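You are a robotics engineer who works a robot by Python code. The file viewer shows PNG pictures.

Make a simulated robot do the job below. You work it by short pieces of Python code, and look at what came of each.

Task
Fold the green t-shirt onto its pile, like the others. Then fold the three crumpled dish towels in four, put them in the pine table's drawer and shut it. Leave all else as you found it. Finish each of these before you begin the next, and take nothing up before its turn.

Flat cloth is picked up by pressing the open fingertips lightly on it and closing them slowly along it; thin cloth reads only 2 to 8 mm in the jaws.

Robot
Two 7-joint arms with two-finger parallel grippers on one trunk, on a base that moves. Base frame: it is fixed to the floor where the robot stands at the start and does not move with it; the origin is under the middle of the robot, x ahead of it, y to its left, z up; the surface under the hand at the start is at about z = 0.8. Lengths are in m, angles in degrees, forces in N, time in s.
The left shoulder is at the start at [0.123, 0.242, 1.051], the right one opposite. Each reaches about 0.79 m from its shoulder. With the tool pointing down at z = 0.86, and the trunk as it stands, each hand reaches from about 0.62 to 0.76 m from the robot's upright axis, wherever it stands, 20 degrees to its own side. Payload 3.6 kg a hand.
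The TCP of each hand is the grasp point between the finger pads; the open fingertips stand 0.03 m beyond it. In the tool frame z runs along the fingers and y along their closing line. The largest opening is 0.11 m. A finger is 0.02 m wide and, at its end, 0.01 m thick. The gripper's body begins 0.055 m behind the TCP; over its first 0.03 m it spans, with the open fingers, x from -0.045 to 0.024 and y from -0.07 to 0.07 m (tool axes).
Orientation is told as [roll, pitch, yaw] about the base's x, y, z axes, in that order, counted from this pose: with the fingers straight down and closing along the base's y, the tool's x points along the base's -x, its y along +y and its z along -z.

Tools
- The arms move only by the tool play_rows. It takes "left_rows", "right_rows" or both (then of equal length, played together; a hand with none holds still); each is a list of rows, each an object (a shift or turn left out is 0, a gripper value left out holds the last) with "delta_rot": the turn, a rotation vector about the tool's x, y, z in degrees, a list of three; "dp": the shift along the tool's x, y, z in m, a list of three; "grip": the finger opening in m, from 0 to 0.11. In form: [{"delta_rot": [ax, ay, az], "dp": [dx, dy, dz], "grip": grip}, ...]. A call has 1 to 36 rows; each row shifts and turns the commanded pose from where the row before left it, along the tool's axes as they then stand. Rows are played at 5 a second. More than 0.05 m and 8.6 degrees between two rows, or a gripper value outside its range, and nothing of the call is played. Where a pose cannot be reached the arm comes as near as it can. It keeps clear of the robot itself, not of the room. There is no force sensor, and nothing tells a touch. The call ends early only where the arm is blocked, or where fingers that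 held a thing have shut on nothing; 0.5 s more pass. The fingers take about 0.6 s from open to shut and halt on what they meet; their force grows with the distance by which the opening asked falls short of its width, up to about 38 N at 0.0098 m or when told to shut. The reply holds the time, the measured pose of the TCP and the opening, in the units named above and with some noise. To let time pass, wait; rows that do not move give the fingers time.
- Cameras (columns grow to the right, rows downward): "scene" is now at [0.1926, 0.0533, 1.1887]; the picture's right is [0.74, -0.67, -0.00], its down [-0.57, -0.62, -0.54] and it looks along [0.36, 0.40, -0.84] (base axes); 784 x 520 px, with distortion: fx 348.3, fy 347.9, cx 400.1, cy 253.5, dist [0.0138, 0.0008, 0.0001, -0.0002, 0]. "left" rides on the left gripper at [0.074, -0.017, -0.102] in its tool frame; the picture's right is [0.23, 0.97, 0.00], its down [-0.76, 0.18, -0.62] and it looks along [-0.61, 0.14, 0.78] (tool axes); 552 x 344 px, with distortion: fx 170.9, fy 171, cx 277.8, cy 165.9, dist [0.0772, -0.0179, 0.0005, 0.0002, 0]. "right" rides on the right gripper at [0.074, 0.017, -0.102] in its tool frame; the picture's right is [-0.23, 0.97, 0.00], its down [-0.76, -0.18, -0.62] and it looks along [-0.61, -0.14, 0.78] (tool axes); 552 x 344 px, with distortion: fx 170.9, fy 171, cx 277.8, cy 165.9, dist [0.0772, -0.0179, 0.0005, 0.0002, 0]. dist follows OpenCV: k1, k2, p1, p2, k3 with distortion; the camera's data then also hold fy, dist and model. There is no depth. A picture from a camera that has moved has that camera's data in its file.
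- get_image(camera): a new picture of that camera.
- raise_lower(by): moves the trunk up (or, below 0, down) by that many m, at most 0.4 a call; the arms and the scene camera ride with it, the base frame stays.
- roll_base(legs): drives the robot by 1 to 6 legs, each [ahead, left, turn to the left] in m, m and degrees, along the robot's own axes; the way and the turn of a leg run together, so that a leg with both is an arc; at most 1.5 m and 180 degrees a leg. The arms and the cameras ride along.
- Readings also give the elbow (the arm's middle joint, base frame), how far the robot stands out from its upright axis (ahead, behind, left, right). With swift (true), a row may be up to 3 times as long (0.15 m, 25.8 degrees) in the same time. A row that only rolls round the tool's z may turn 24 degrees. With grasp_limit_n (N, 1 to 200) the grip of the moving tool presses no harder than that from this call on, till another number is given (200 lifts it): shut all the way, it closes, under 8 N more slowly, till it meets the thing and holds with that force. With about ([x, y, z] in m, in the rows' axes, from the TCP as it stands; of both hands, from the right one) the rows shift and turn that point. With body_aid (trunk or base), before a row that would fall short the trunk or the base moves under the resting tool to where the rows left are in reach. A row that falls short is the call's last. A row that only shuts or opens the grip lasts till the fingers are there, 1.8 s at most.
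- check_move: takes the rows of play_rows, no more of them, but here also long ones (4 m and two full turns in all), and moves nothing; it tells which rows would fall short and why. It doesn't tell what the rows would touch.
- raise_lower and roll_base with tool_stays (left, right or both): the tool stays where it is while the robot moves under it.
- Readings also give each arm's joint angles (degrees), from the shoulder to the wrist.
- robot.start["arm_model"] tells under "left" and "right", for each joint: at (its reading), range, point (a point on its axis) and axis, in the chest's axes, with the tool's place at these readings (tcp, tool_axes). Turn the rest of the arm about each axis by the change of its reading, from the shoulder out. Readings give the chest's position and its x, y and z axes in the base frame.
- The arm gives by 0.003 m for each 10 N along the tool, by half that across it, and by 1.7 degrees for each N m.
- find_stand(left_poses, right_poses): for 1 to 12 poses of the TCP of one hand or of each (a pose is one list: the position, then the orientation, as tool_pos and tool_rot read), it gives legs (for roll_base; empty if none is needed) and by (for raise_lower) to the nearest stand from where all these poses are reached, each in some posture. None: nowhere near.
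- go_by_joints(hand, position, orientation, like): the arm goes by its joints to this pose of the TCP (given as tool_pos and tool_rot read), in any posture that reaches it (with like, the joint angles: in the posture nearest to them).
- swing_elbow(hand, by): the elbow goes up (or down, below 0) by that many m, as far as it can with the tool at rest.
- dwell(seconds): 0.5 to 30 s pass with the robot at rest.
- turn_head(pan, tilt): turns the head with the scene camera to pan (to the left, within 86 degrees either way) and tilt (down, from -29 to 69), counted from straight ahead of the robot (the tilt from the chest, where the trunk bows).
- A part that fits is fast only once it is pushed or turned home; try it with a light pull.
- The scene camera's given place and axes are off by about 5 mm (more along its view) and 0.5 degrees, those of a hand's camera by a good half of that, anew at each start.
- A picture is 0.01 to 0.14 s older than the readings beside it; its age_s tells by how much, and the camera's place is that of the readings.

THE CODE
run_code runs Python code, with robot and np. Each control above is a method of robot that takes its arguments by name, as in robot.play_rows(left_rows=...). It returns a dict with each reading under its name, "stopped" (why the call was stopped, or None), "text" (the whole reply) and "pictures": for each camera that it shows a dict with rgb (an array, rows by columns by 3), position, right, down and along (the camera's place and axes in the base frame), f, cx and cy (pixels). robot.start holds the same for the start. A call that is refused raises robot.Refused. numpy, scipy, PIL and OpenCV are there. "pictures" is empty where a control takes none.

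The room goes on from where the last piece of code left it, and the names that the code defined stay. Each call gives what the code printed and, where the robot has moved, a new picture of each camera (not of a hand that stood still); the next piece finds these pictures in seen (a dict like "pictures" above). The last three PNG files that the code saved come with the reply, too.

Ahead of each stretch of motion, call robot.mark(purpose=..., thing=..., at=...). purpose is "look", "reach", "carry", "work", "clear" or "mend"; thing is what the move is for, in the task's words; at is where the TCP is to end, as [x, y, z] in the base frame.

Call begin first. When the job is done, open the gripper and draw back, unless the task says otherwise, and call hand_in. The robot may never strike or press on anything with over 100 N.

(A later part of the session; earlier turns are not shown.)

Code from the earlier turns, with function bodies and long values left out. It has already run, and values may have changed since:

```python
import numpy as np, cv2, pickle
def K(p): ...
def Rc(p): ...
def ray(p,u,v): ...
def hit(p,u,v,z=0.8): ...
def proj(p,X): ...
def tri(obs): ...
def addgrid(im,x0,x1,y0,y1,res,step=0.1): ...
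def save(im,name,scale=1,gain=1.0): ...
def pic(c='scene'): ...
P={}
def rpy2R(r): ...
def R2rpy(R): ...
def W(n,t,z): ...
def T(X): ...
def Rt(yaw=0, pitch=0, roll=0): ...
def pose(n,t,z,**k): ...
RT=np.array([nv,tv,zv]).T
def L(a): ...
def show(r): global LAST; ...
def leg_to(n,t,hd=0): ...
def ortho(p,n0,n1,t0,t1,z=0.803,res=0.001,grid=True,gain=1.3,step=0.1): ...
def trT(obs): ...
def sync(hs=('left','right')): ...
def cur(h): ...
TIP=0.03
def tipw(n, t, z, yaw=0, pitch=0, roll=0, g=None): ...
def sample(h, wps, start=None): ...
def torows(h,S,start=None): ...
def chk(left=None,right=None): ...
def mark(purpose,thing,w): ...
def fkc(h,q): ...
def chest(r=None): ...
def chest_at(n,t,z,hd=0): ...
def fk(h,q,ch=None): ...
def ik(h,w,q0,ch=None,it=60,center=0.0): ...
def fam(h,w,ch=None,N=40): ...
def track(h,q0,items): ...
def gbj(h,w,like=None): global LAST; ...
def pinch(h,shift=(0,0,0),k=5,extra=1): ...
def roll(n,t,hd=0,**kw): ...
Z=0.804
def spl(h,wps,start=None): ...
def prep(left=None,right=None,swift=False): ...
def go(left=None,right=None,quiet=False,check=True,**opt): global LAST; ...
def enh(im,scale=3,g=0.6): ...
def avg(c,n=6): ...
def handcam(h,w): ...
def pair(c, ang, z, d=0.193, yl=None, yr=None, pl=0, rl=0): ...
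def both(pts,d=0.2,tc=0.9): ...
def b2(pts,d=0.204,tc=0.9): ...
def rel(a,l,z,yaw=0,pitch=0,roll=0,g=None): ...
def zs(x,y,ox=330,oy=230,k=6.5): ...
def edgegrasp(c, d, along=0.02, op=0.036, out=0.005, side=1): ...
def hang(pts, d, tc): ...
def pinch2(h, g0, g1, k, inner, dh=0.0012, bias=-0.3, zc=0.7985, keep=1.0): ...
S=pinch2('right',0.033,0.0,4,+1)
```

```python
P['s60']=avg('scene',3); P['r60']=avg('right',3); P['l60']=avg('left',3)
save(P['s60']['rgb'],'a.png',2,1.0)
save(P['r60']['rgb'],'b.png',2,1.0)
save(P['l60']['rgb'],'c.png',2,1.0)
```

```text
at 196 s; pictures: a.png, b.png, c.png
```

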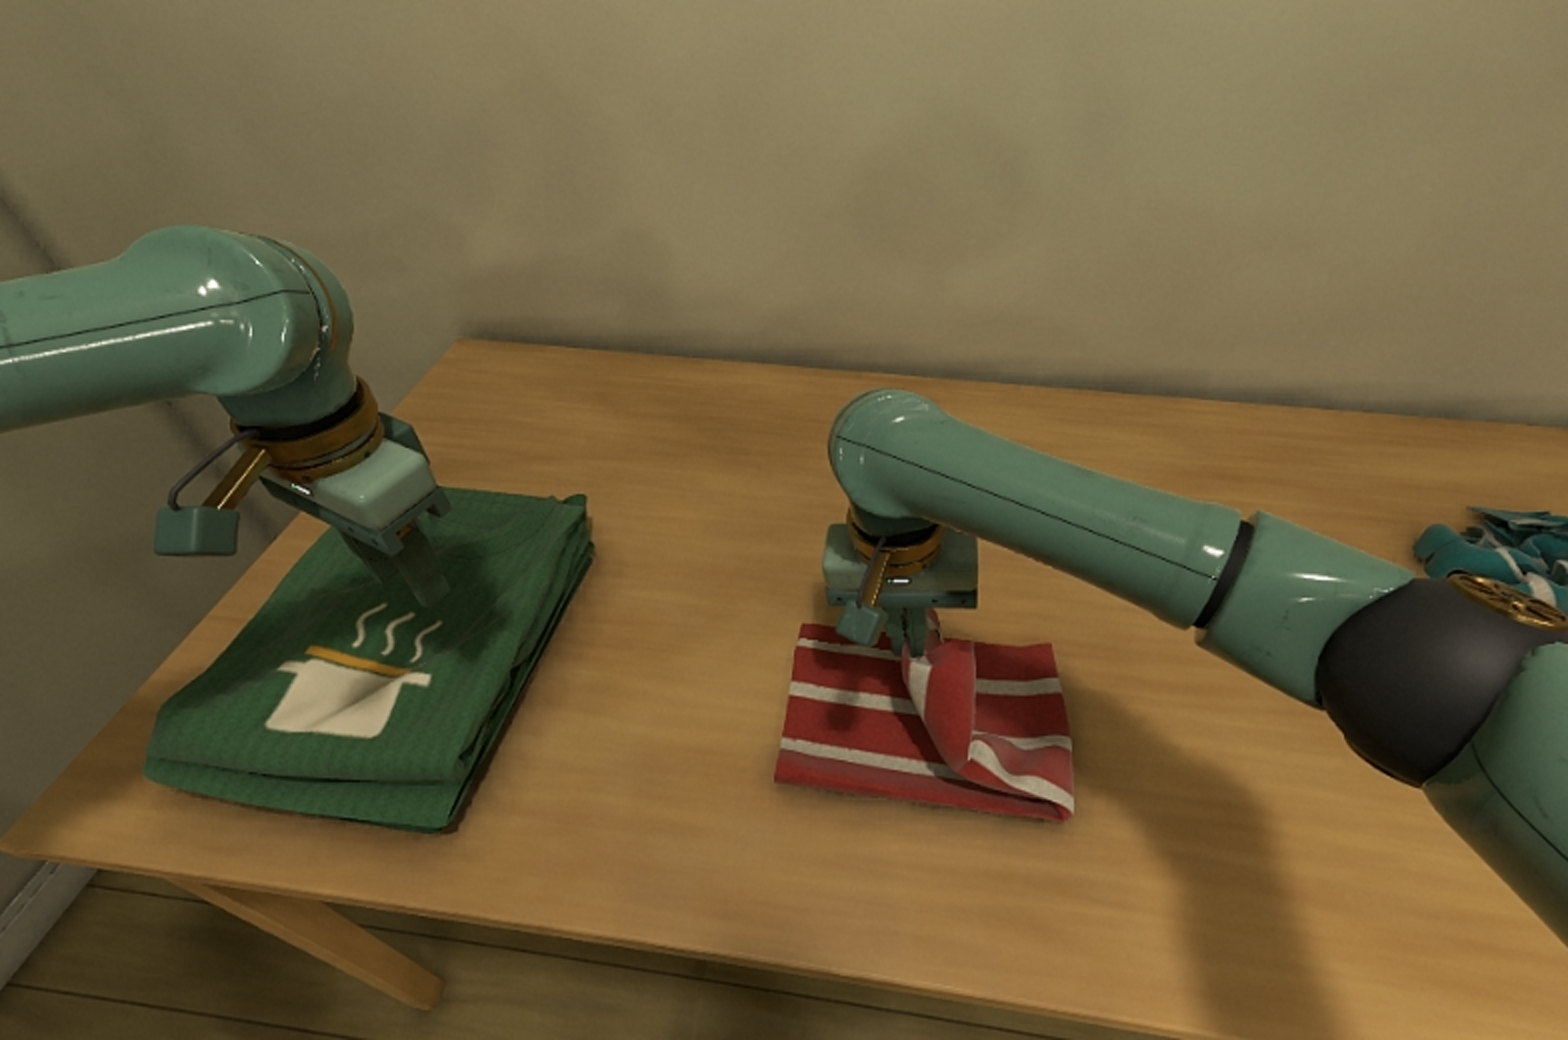

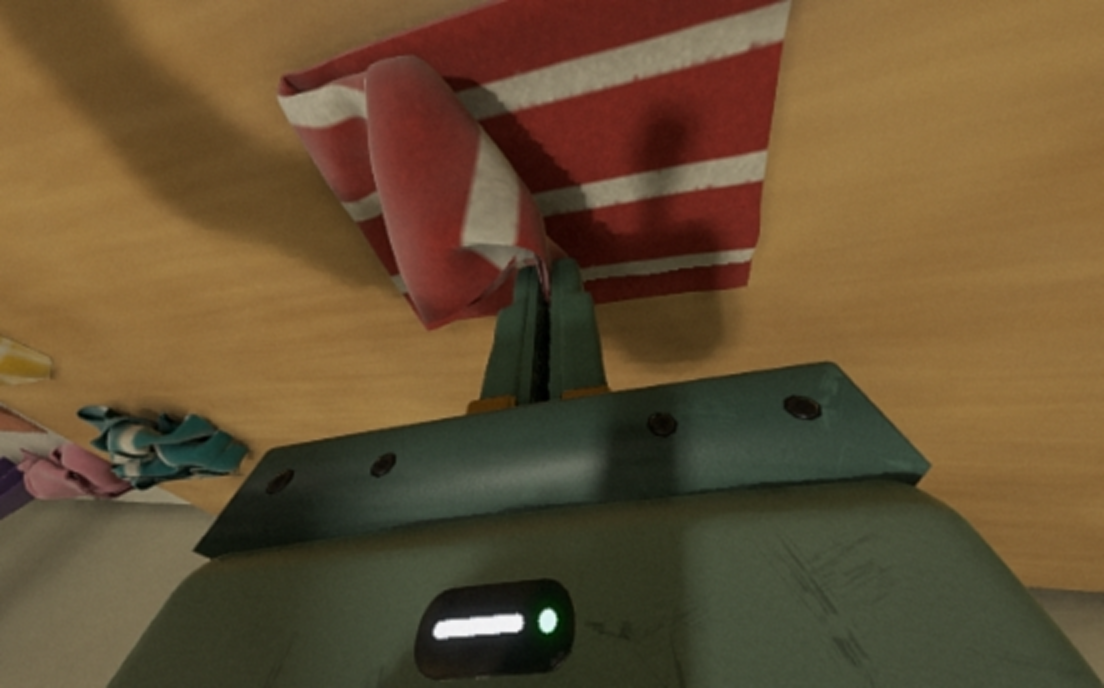

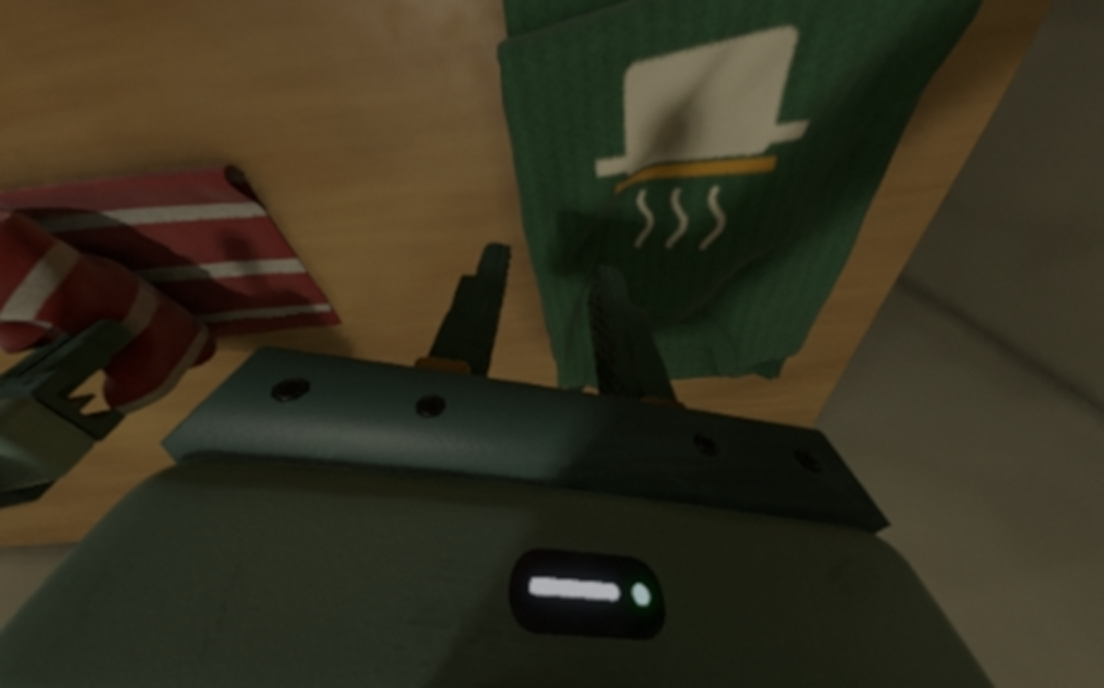

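```python
im=P['s60']['rgb'][290:430,370:560]
save(im,'a.png',7,1.5)
im=P['r60']['rgb'][0:200,120:420]
save(im,'b.png',5,1.5)
im=P['l60']['rgb'][60:260,0:200]
save(im,'c.png',5,2.2)
print(cur('right'),cur('left'))
```

```text
[  0.487    0.4302   0.9285   0.      -0.     -10.       0.    ] [  0.4196   0.7918   1.0301 -19.9      0.1      0.       0.036 ]
at 196 s; pictures: a.png, b.png, c.png
```

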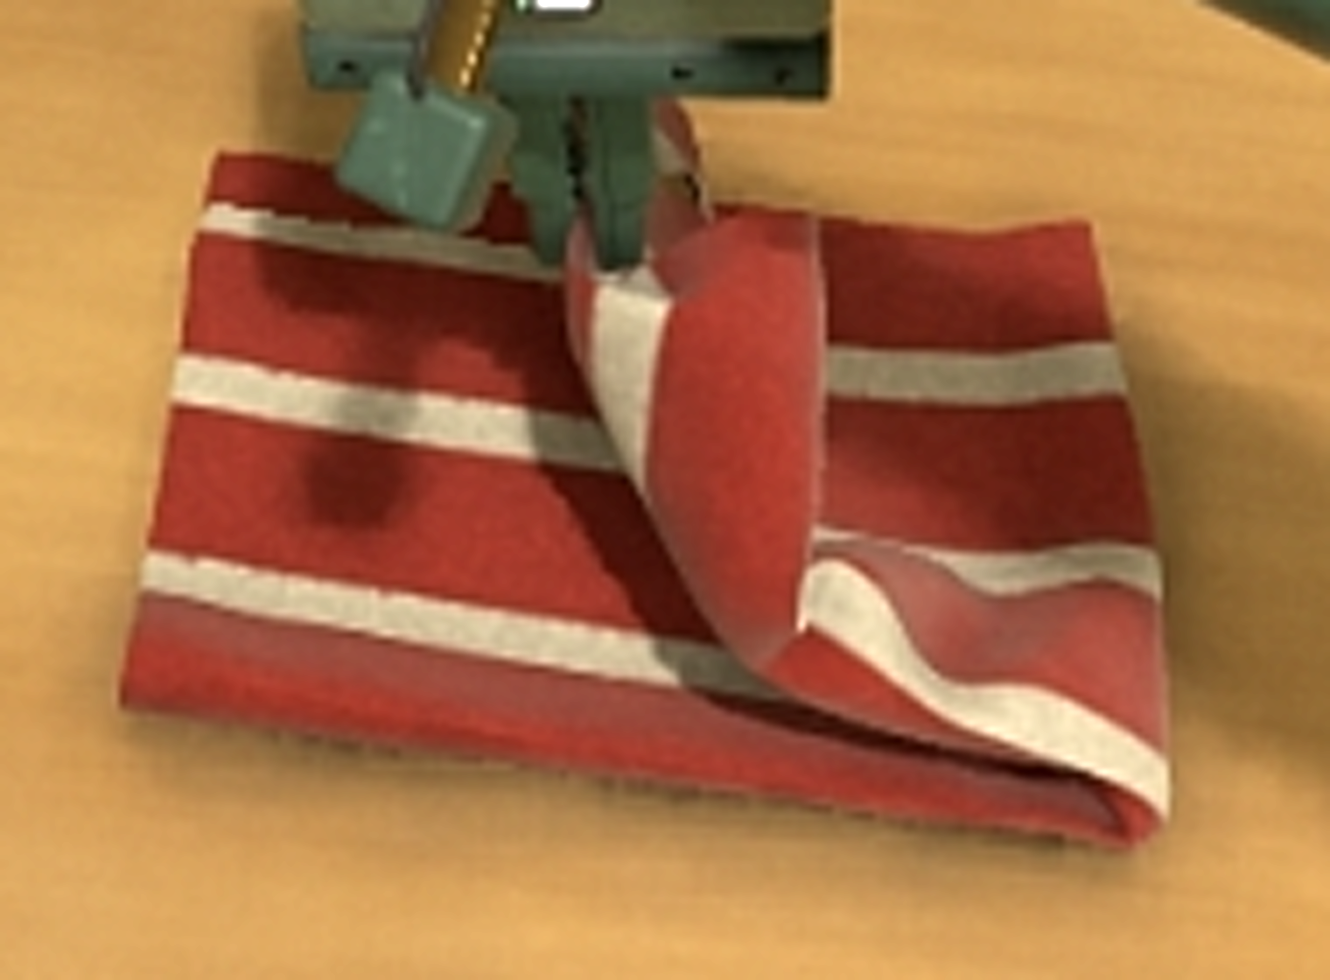

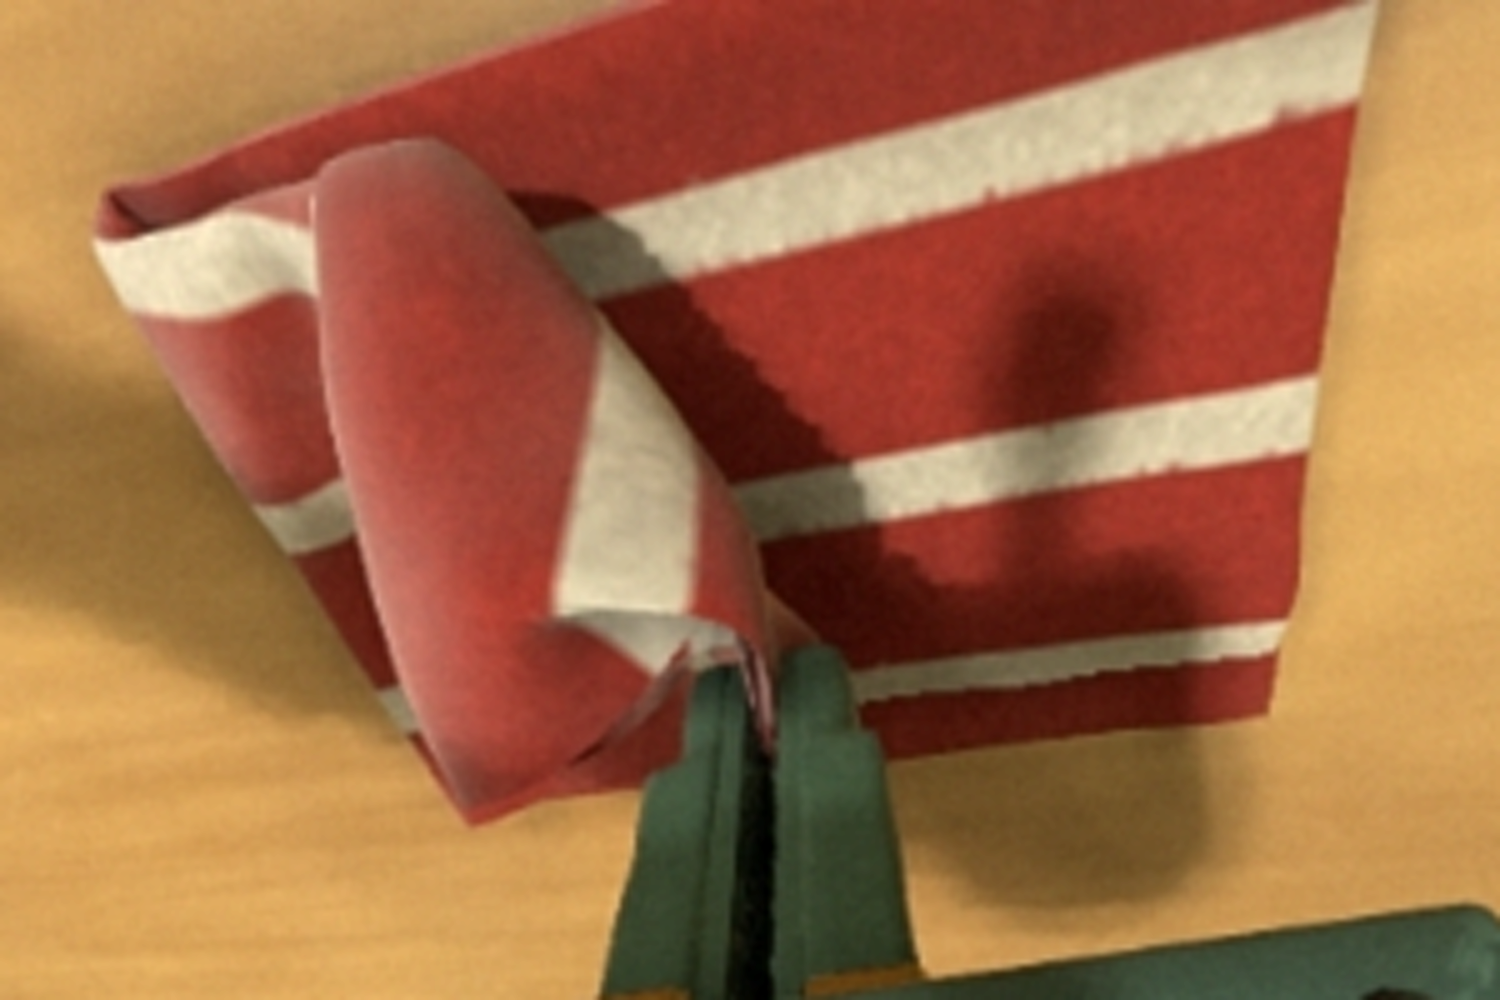

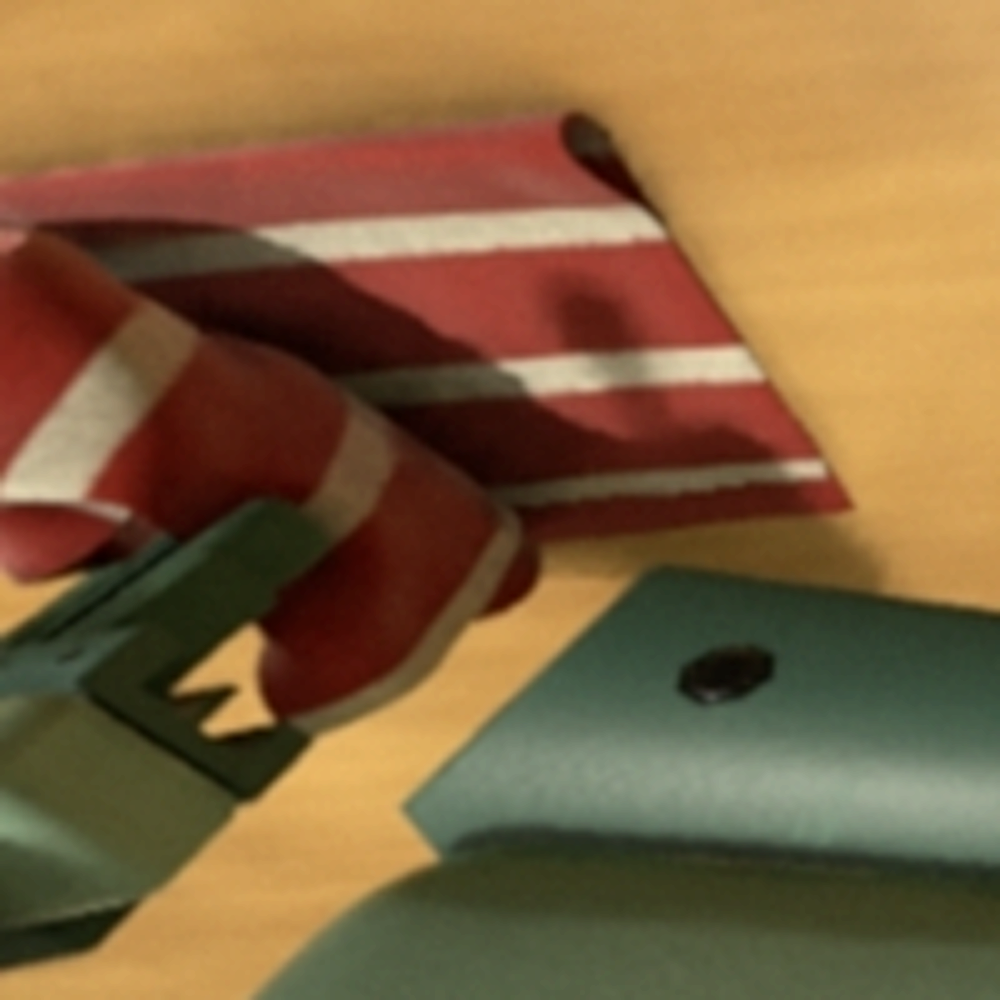

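```python
w=tipw(0.481,0.480,Z+0.022,0,0,-33)
mark('work','red dish towel',w)
r=go(right=[(3,tipw(0.484,0.458,Z+0.062,0,0,-22)),(3,w)])
P['s61']=avg('scene',3); P['r61']=avg('right',3); P['l61']=avg('left',3)
save(P['s61']['rgb'][280:430,350:560],'a.png',6,1.5)
save(P['r61']['rgb'][0:220,100:420],'b.png',4,1.5)
save(P['l61']['rgb'][40:260,0:240],'c.png',4,2.2)
```

```text
Traceback (most recent call last):
  File "code81", line 4, in <module>
    r=go(right=[(3,tipw(0.484,0.458,Z+0.062,0,0,-22)),(3,w)])
  File "code24", line 32, in go
    if 'every row is in reach' not in c['text']: raise RuntimeError('not played (%d rows): '%N+c['text'])
                                                 ^^^^^^^^^^^^^^^^^^^^^^^^^^^^^^^^^^^^^^^^^^^^^^^^^^^^^^^^
RuntimeError: not played (6 rows): right hand would fall short: row 5, 6 (row 5: joint 2 at its end (1 is at the shoulder); short by 0.005 m and 1.0 degrees; the last pose is in reach with the trunk moved by -0.15 m; with body_aid the robot looks for a place from which the rows are in reach)
at 196 s; pictures: scene
```

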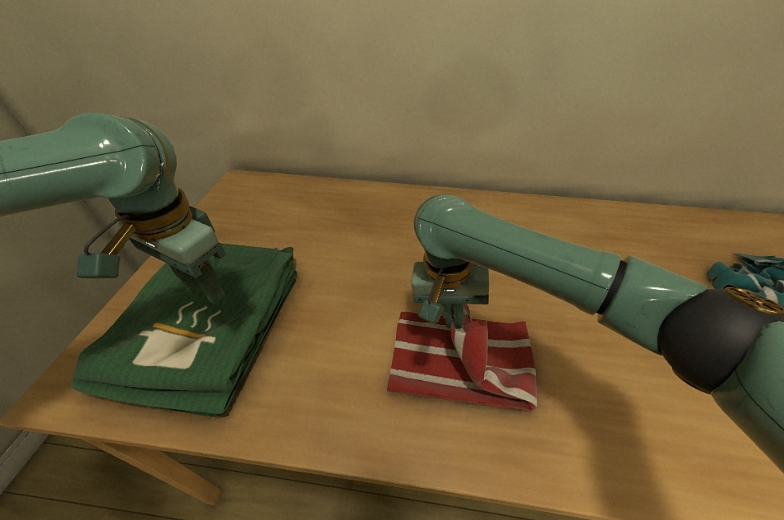

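```python
w=tipw(0.481,0.480,Z+0.020,0,0,-24)
mark('work','red dish towel',w)
r=go(right=[(3,tipw(0.484,0.458,Z+0.062,0,0,-19)),(3,w)])
P['s61']=avg('scene',3); P['r61']=avg('right',3); P['l61']=avg('left',3)
save(P['s61']['rgb'][280:430,350:560],'a.png',6,1.5)
save(P['r61']['rgb'][0:220,100:420],'b.png',4,1.5)
save(P['l61']['rgb'][40:260,0:240],'c.png',4,2.2)
```

```text
left ntz [0.4198 0.7908 1.0303] ypr [-19.9   0.1   0. ] open 0.036 q [93.1, 67.4, -92.4, 113.7, 119.9, -104.0, 59.2] elb [0.1995 0.9784 1.241 ]
right ntz [0.4808 0.491  0.8508] ypr [  0.   -0.  -24.1] open 0.0036 q [67.9, -22.7, -90.2, 27.7, 91.3, -112.9, 92.6] elb [0.2973 0.3653 1.1211]
t 197.4 base nt [-0.002   0.4632] hd -0.2 chest [0.0333 0.4609 1.2504] bow 5.6 travel [-0.364, 0.399] out [0.54, 0.32, 0.59, 0.31] stopped None
right 6 rows, meas-cmd [-0.2 -1.2 -0.6]
at 198 s; pictures: scene, right, a.png, b.png, c.png
```

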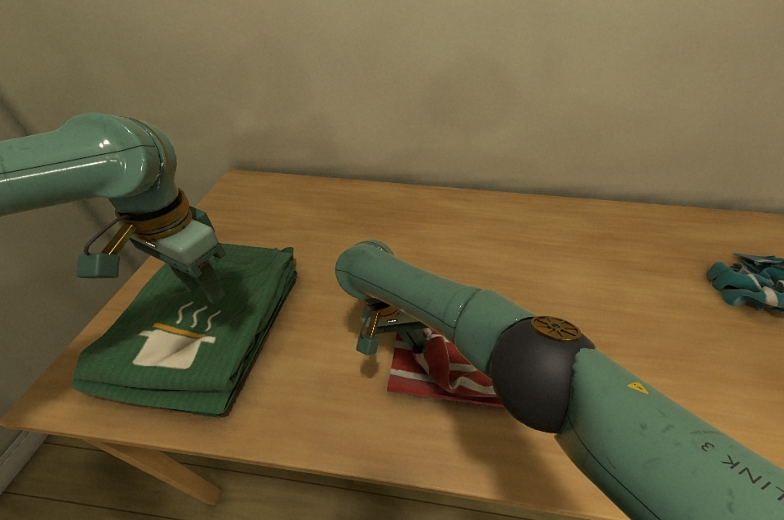

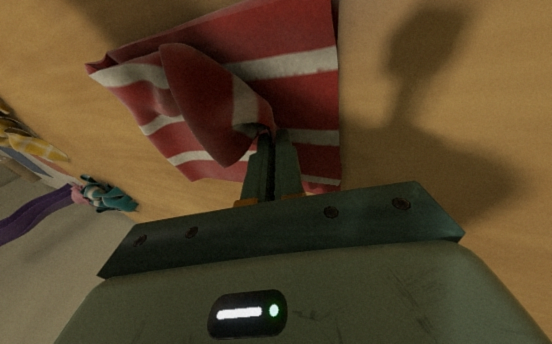

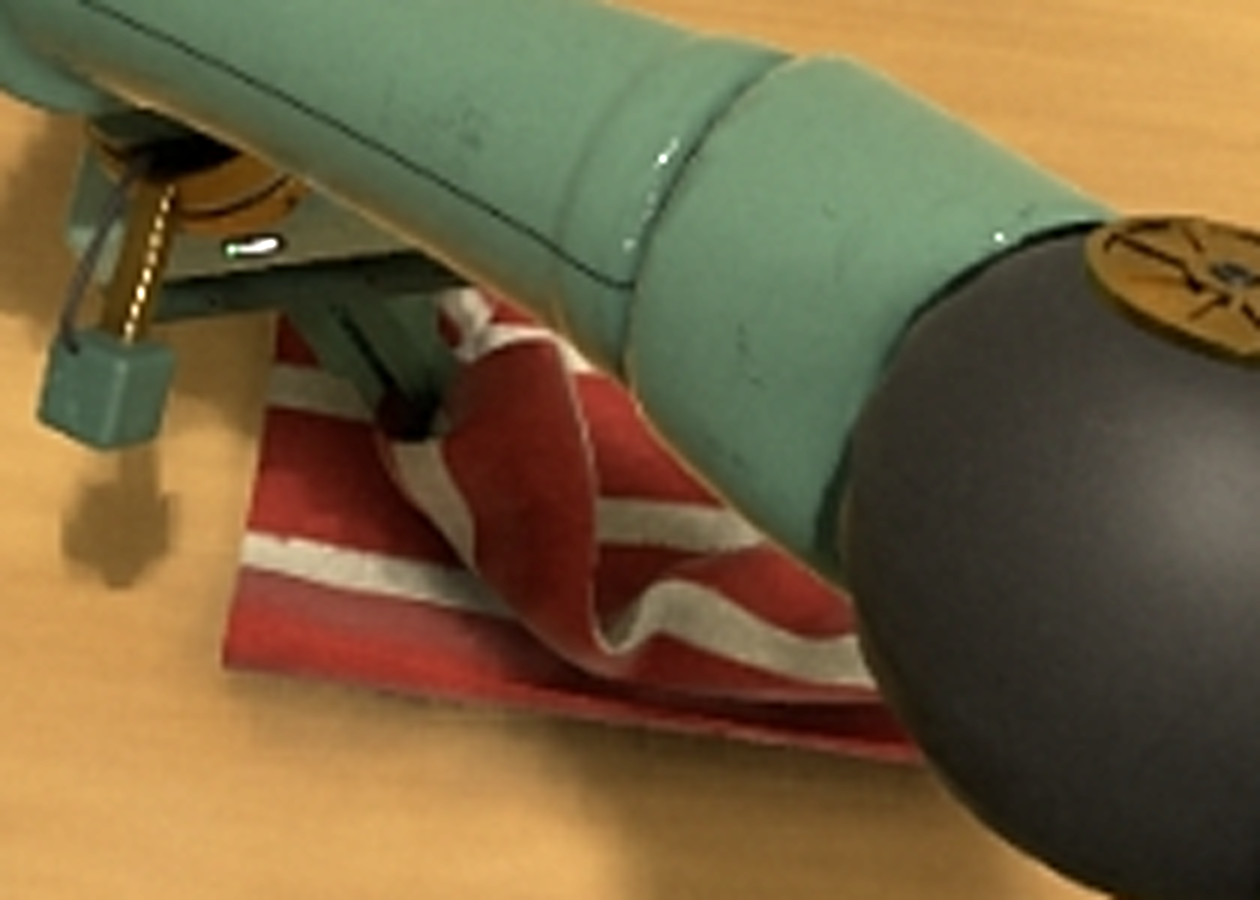

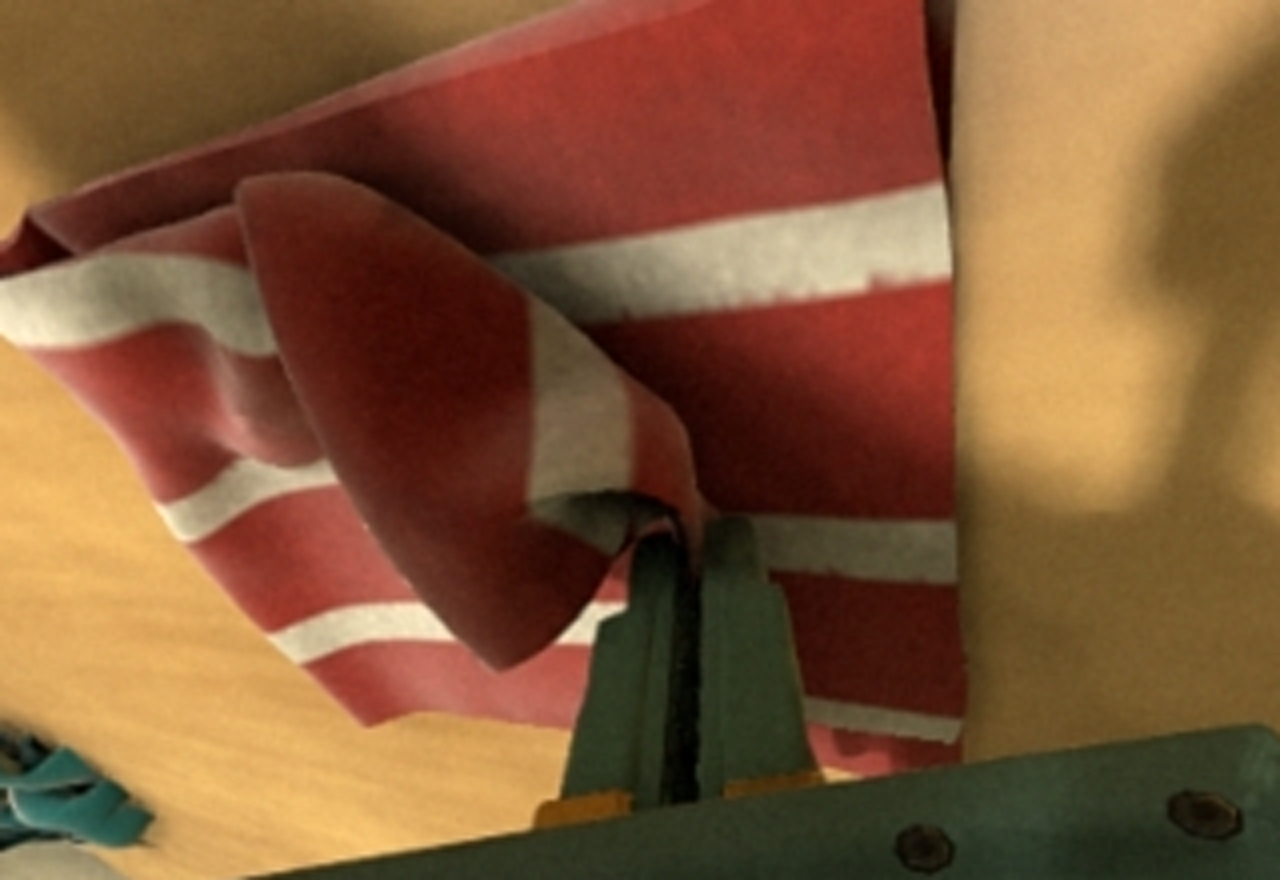

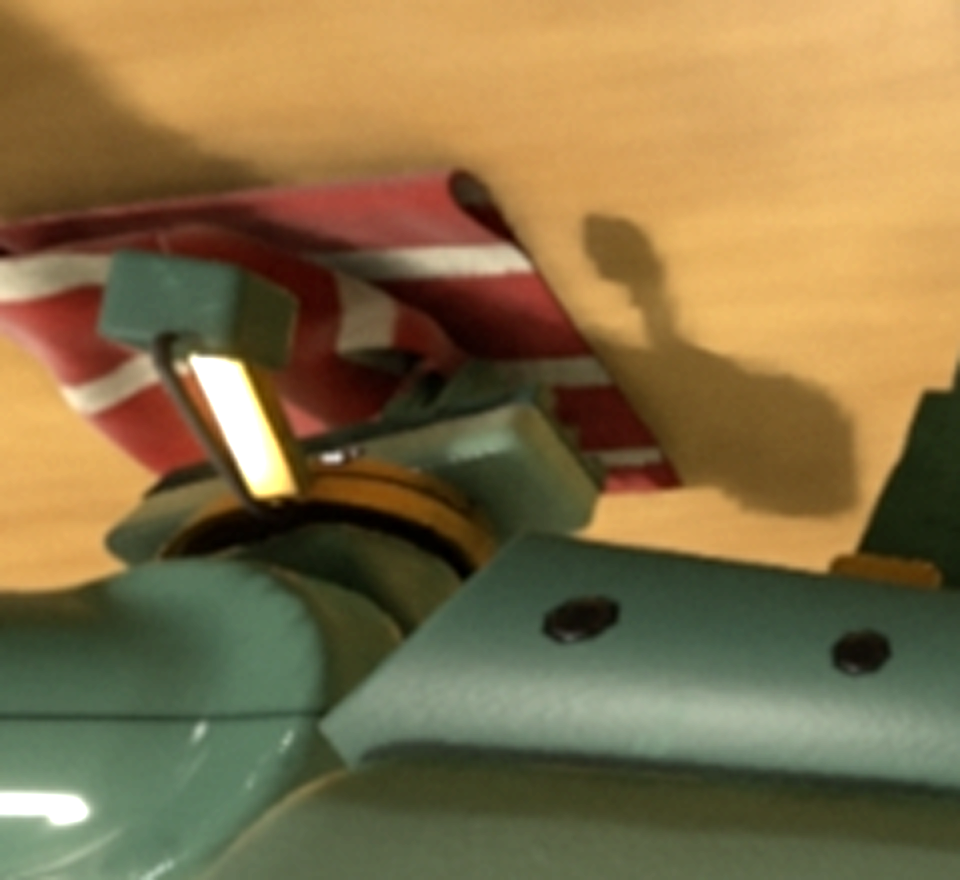

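```python
w=tipw(0.476,0.525,Z+0.012,0,0,4,0.026)
mark('work','red dish towel',w)
r=go(right=[(3,tipw(0.481,0.497,Z+0.017,0,0,-10,0.026)),(3,w)])
P['s62']=avg('scene',3); P['r62']=avg('right',3); P['l62']=avg('left',3)
save(P['s62']['rgb'][280:430,350:560],'a.png',6,1.5)
save(P['r62']['rgb'][0:220,100:420],'b.png',4,1.5)
save(P['l62']['rgb'][40:260,0:240],'c.png',4,2.2)
```

```text
left ntz [0.4197 0.7907 1.0303] ypr [-19.9   0.1   0. ] open 0.036 q [93.1, 67.5, -92.4, 113.7, 119.9, -104.0, 59.2] elb [0.1999 0.9794 1.241 ]
right ntz [0.4762 0.5215 0.8457] ypr [-0.  -0.1  4. ] open 0.0264 q [64.2, -4.7, -81.3, 56.7, 87.9, -93.8, 88.9] elb [0.3182 0.2729 1.0919]
t 199.1 base nt [-0.002   0.4632] hd -0.2 chest [0.0334 0.4606 1.2504] bow 5.6 travel [-0.364, 0.399] out [0.53, 0.32, 0.59, 0.3] stopped None
right 6 rows, meas-cmd [ 0.2 -1.5 -0.2]
at 200 s; pictures: scene, right, a.png, b.png, c.png
```

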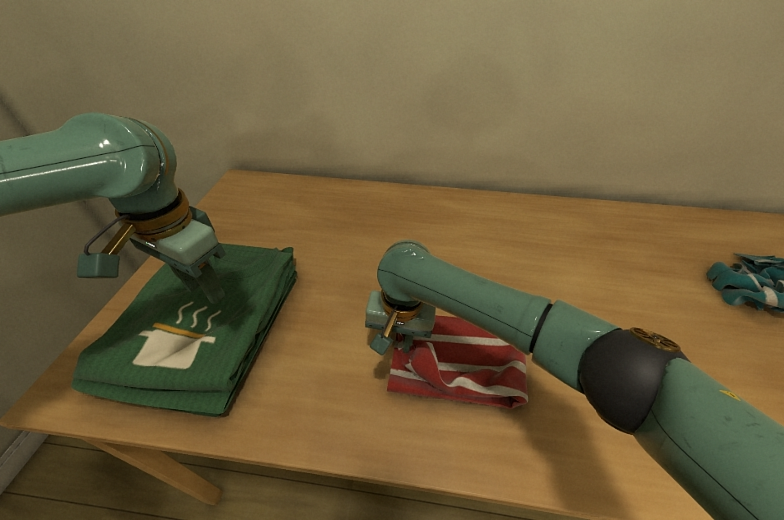

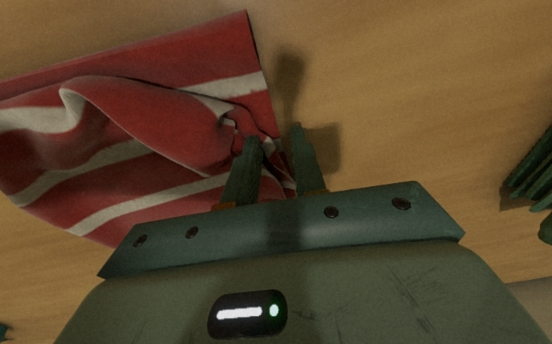

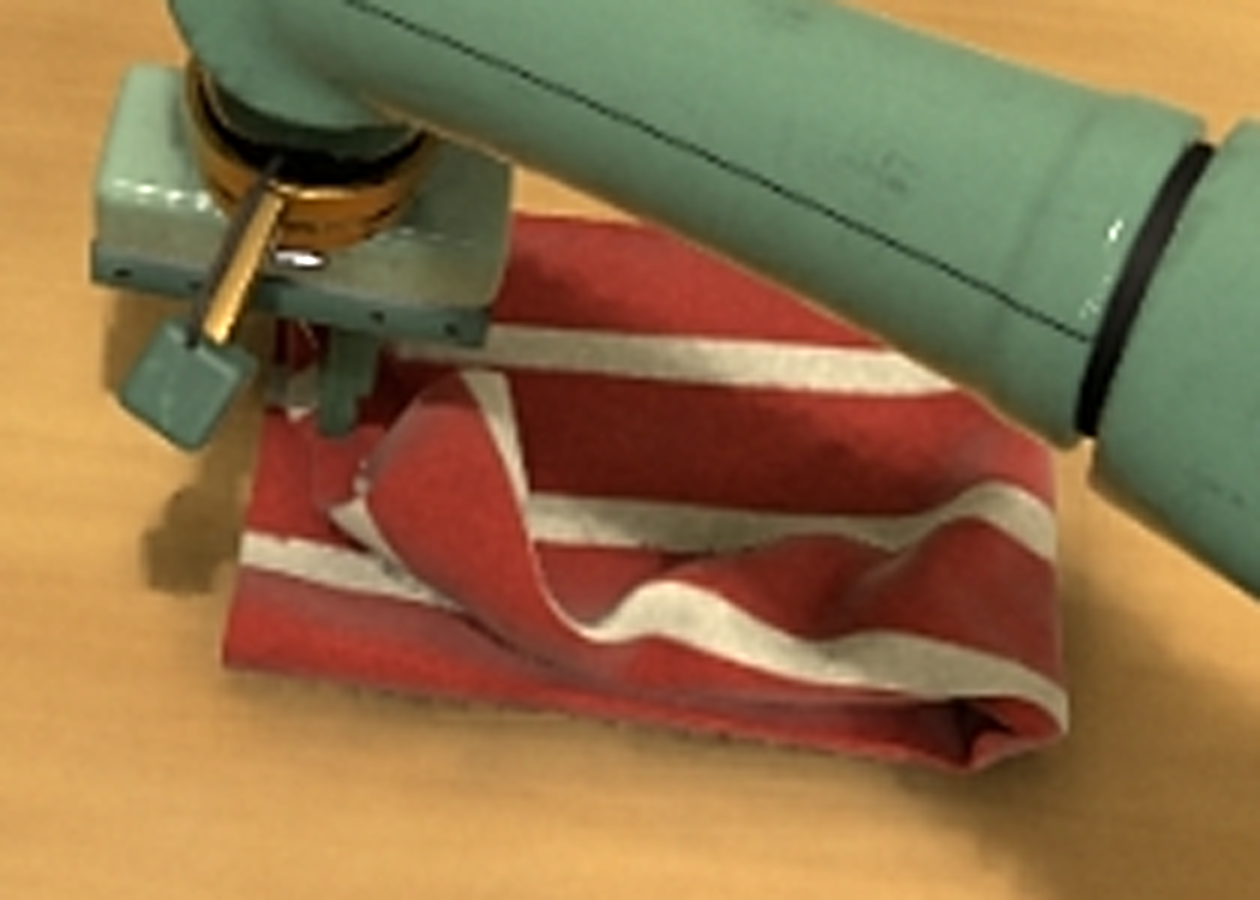

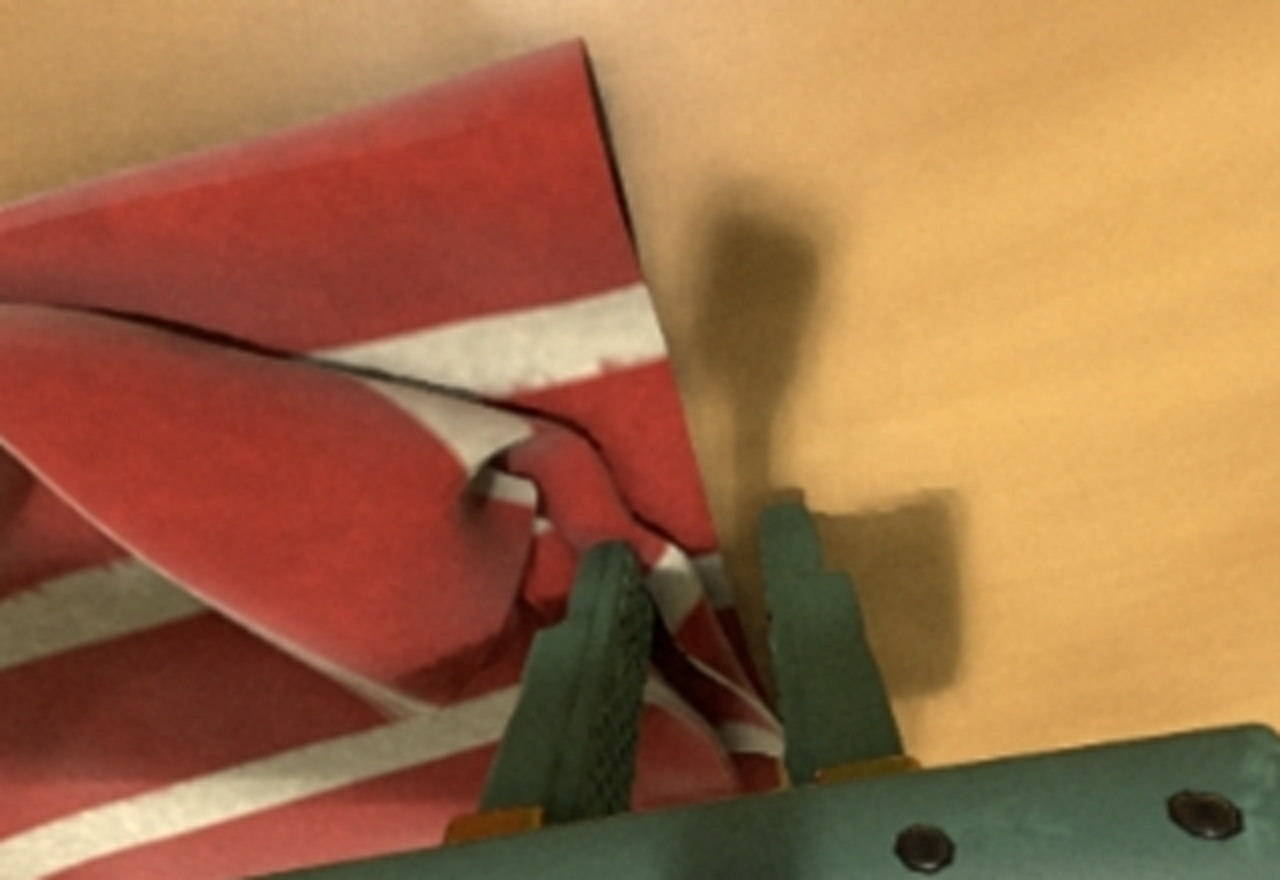

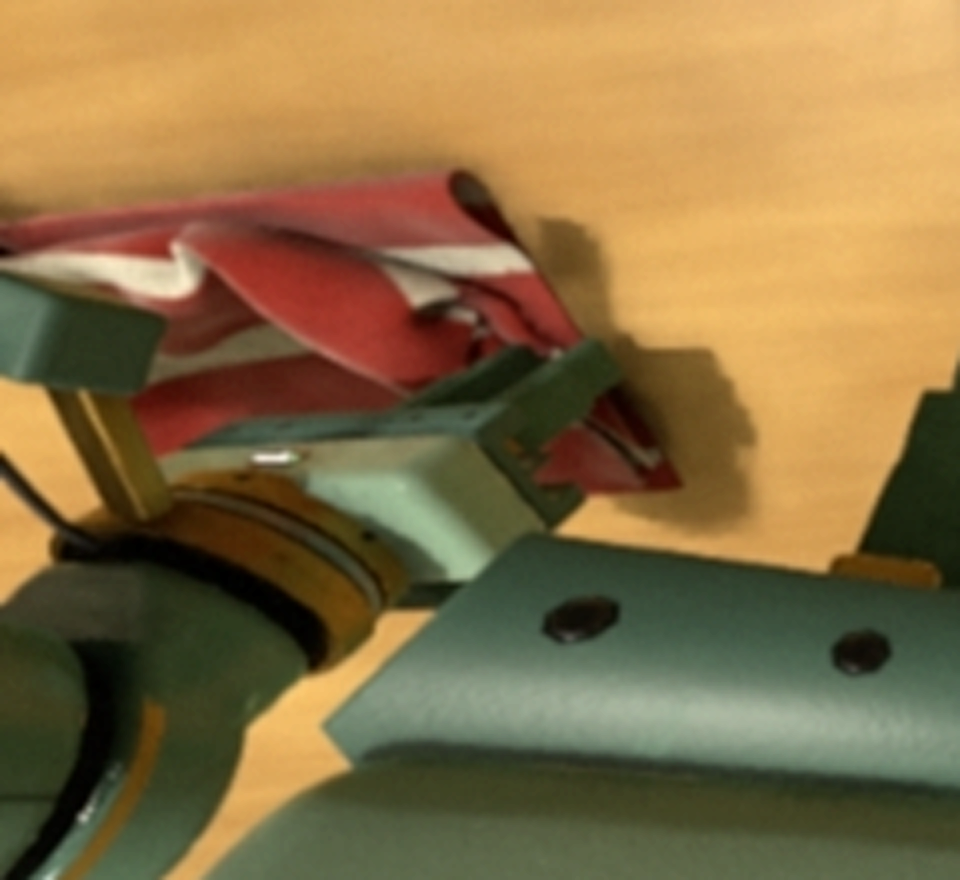

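```python
print('tip',trT([(P['s62'],433.3,342),(P['r62'],208.75,178)]))
print('tip2',trT([(P['s62'],350+465/6,280+372/6),(P['r62'],100+390/4,718/4)]))
print('kink',trT([(P['s62'],350+590/6,280+635/6),(P['l62'],180/4,40+245/4)]))
print('endstripe',trT([(P['s62'],350+362/6,280+490/6),(P['r62'],100+475/4,478/4)]))
print('near corner',trT([(P['s62'],350+225/6,280+665/6),(P['r62'],100+583/4,40/4)]))
save(ortho(P['s62'],0.34,0.62,0.22,0.58,0.815,0.0004,step=0.05),'a.png')
save(ortho(P['r62'],0.34,0.62,0.22,0.58,0.815,0.0004,step=0.05),'b.png')
```

```text
[0.4847 0.4584 0.8322] [array([-0.2, -1.8]), array([-1.7, -3.5])]
tip [0.4847 0.4584 0.8322]
[0.4649 0.4689 0.8605] [array([-0.1, -1.2]), array([-1.3, -2.8])]
tip2 [0.4649 0.4689 0.8605]
[0.3993 0.4272 0.843 ] [array([ 0.4, -1.5]), array([-0.4, -1.7])]
kink [0.3993 0.4272 0.843 ]
[0.4358 0.4937 0.8402] [array([ 1. , -1.9]), array([ 0.5, -6.1])]
endstripe [0.4358 0.4937 0.8402]
[0.3919 0.5268 0.8039] [array([ 1.7, -0.3]), array([ 4. , -3.3])]
near corner [0.3919 0.5268 0.8039]
at 200 s; pictures: a.png, b.png
```

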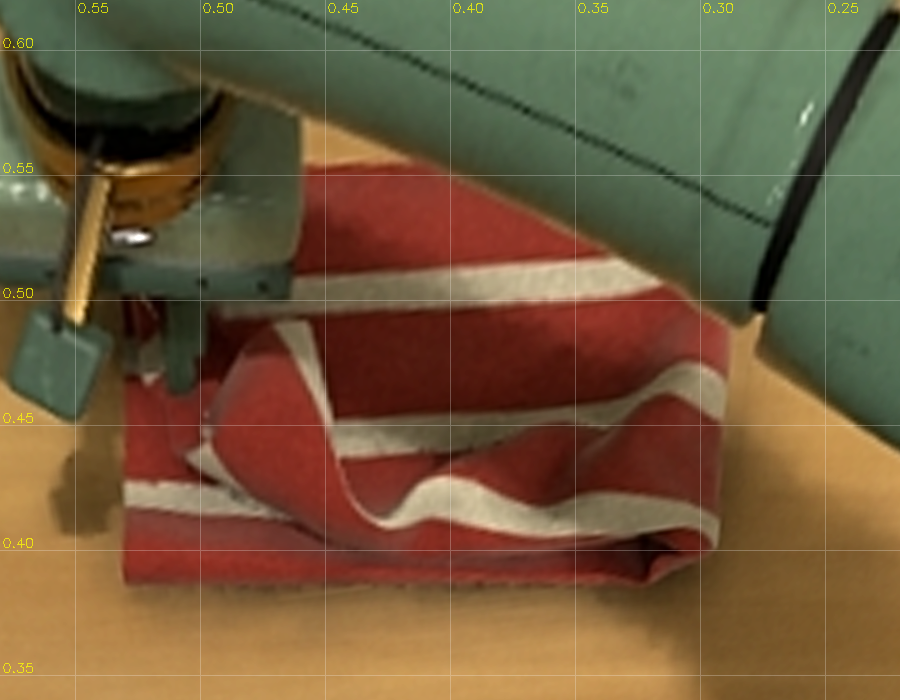

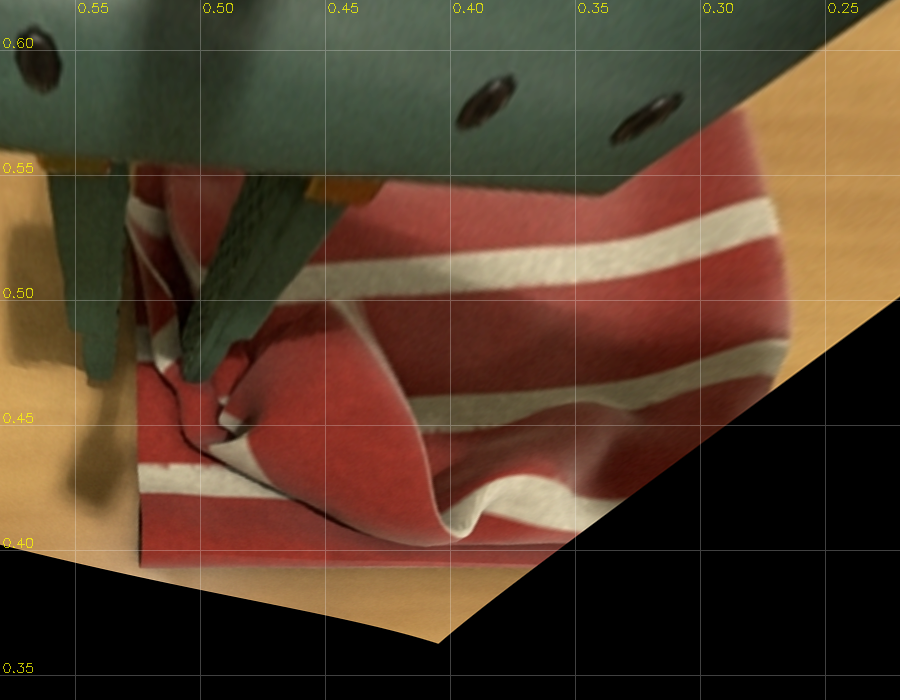

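```python
w=tipw(0.392,0.513,Z+0.022,0,0,0,0.0)
mark('mend','red dish towel',w)
r=go(right=[(2,tipw(0.492,0.518,Z+0.045,0,0,2,0.018)),(2,tipw(0.527,0.47,Z+0.045,0,0,0,0.0)),(2,tipw(0.522,0.443,Z+0.02,0,0,0,0.0)),(4,tipw(0.46,0.475,Z+0.019,0,0,0,0.0)),(4,w)])
P['s63']=avg('scene',3); P['r63']=avg('right',3); P['l63']=avg('left',3)
save(P['s63']['rgb'][280:450,340:560],'a.png',6,1.5)
save(P['r63']['rgb'][0:260,60:420],'b.png',4,1.5)
save(P['l63']['rgb'][40:260,0:240],'c.png',4,2.2)
```

```text
left ntz [0.4198 0.791  1.0302] ypr [-19.9   0.1   0. ] open 0.036 q [93.0, 67.4, -92.4, 113.7, 119.8, -104.0, 59.2] elb [0.1997 0.9786 1.2419]
right ntz [0.3917 0.5124 0.8556] ypr [ 0.2 -0.1 -0.1] open 0.0 q [62.9, 2.3, -87.8, 81.6, 90.4, -104.2, 112.3] elb [0.3165 0.2349 1.0812]
t 202.8 base nt [-0.002   0.4632] hd -0.2 chest [0.0333 0.4611 1.2506] bow 5.5 travel [-0.364, 0.399] out [0.47, 0.32, 0.59, 0.3] stopped None
right 14 rows, meas-cmd [-0.3 -0.6 -0.4]
at 203 s; pictures: scene, right, a.png, b.png, c.png
```

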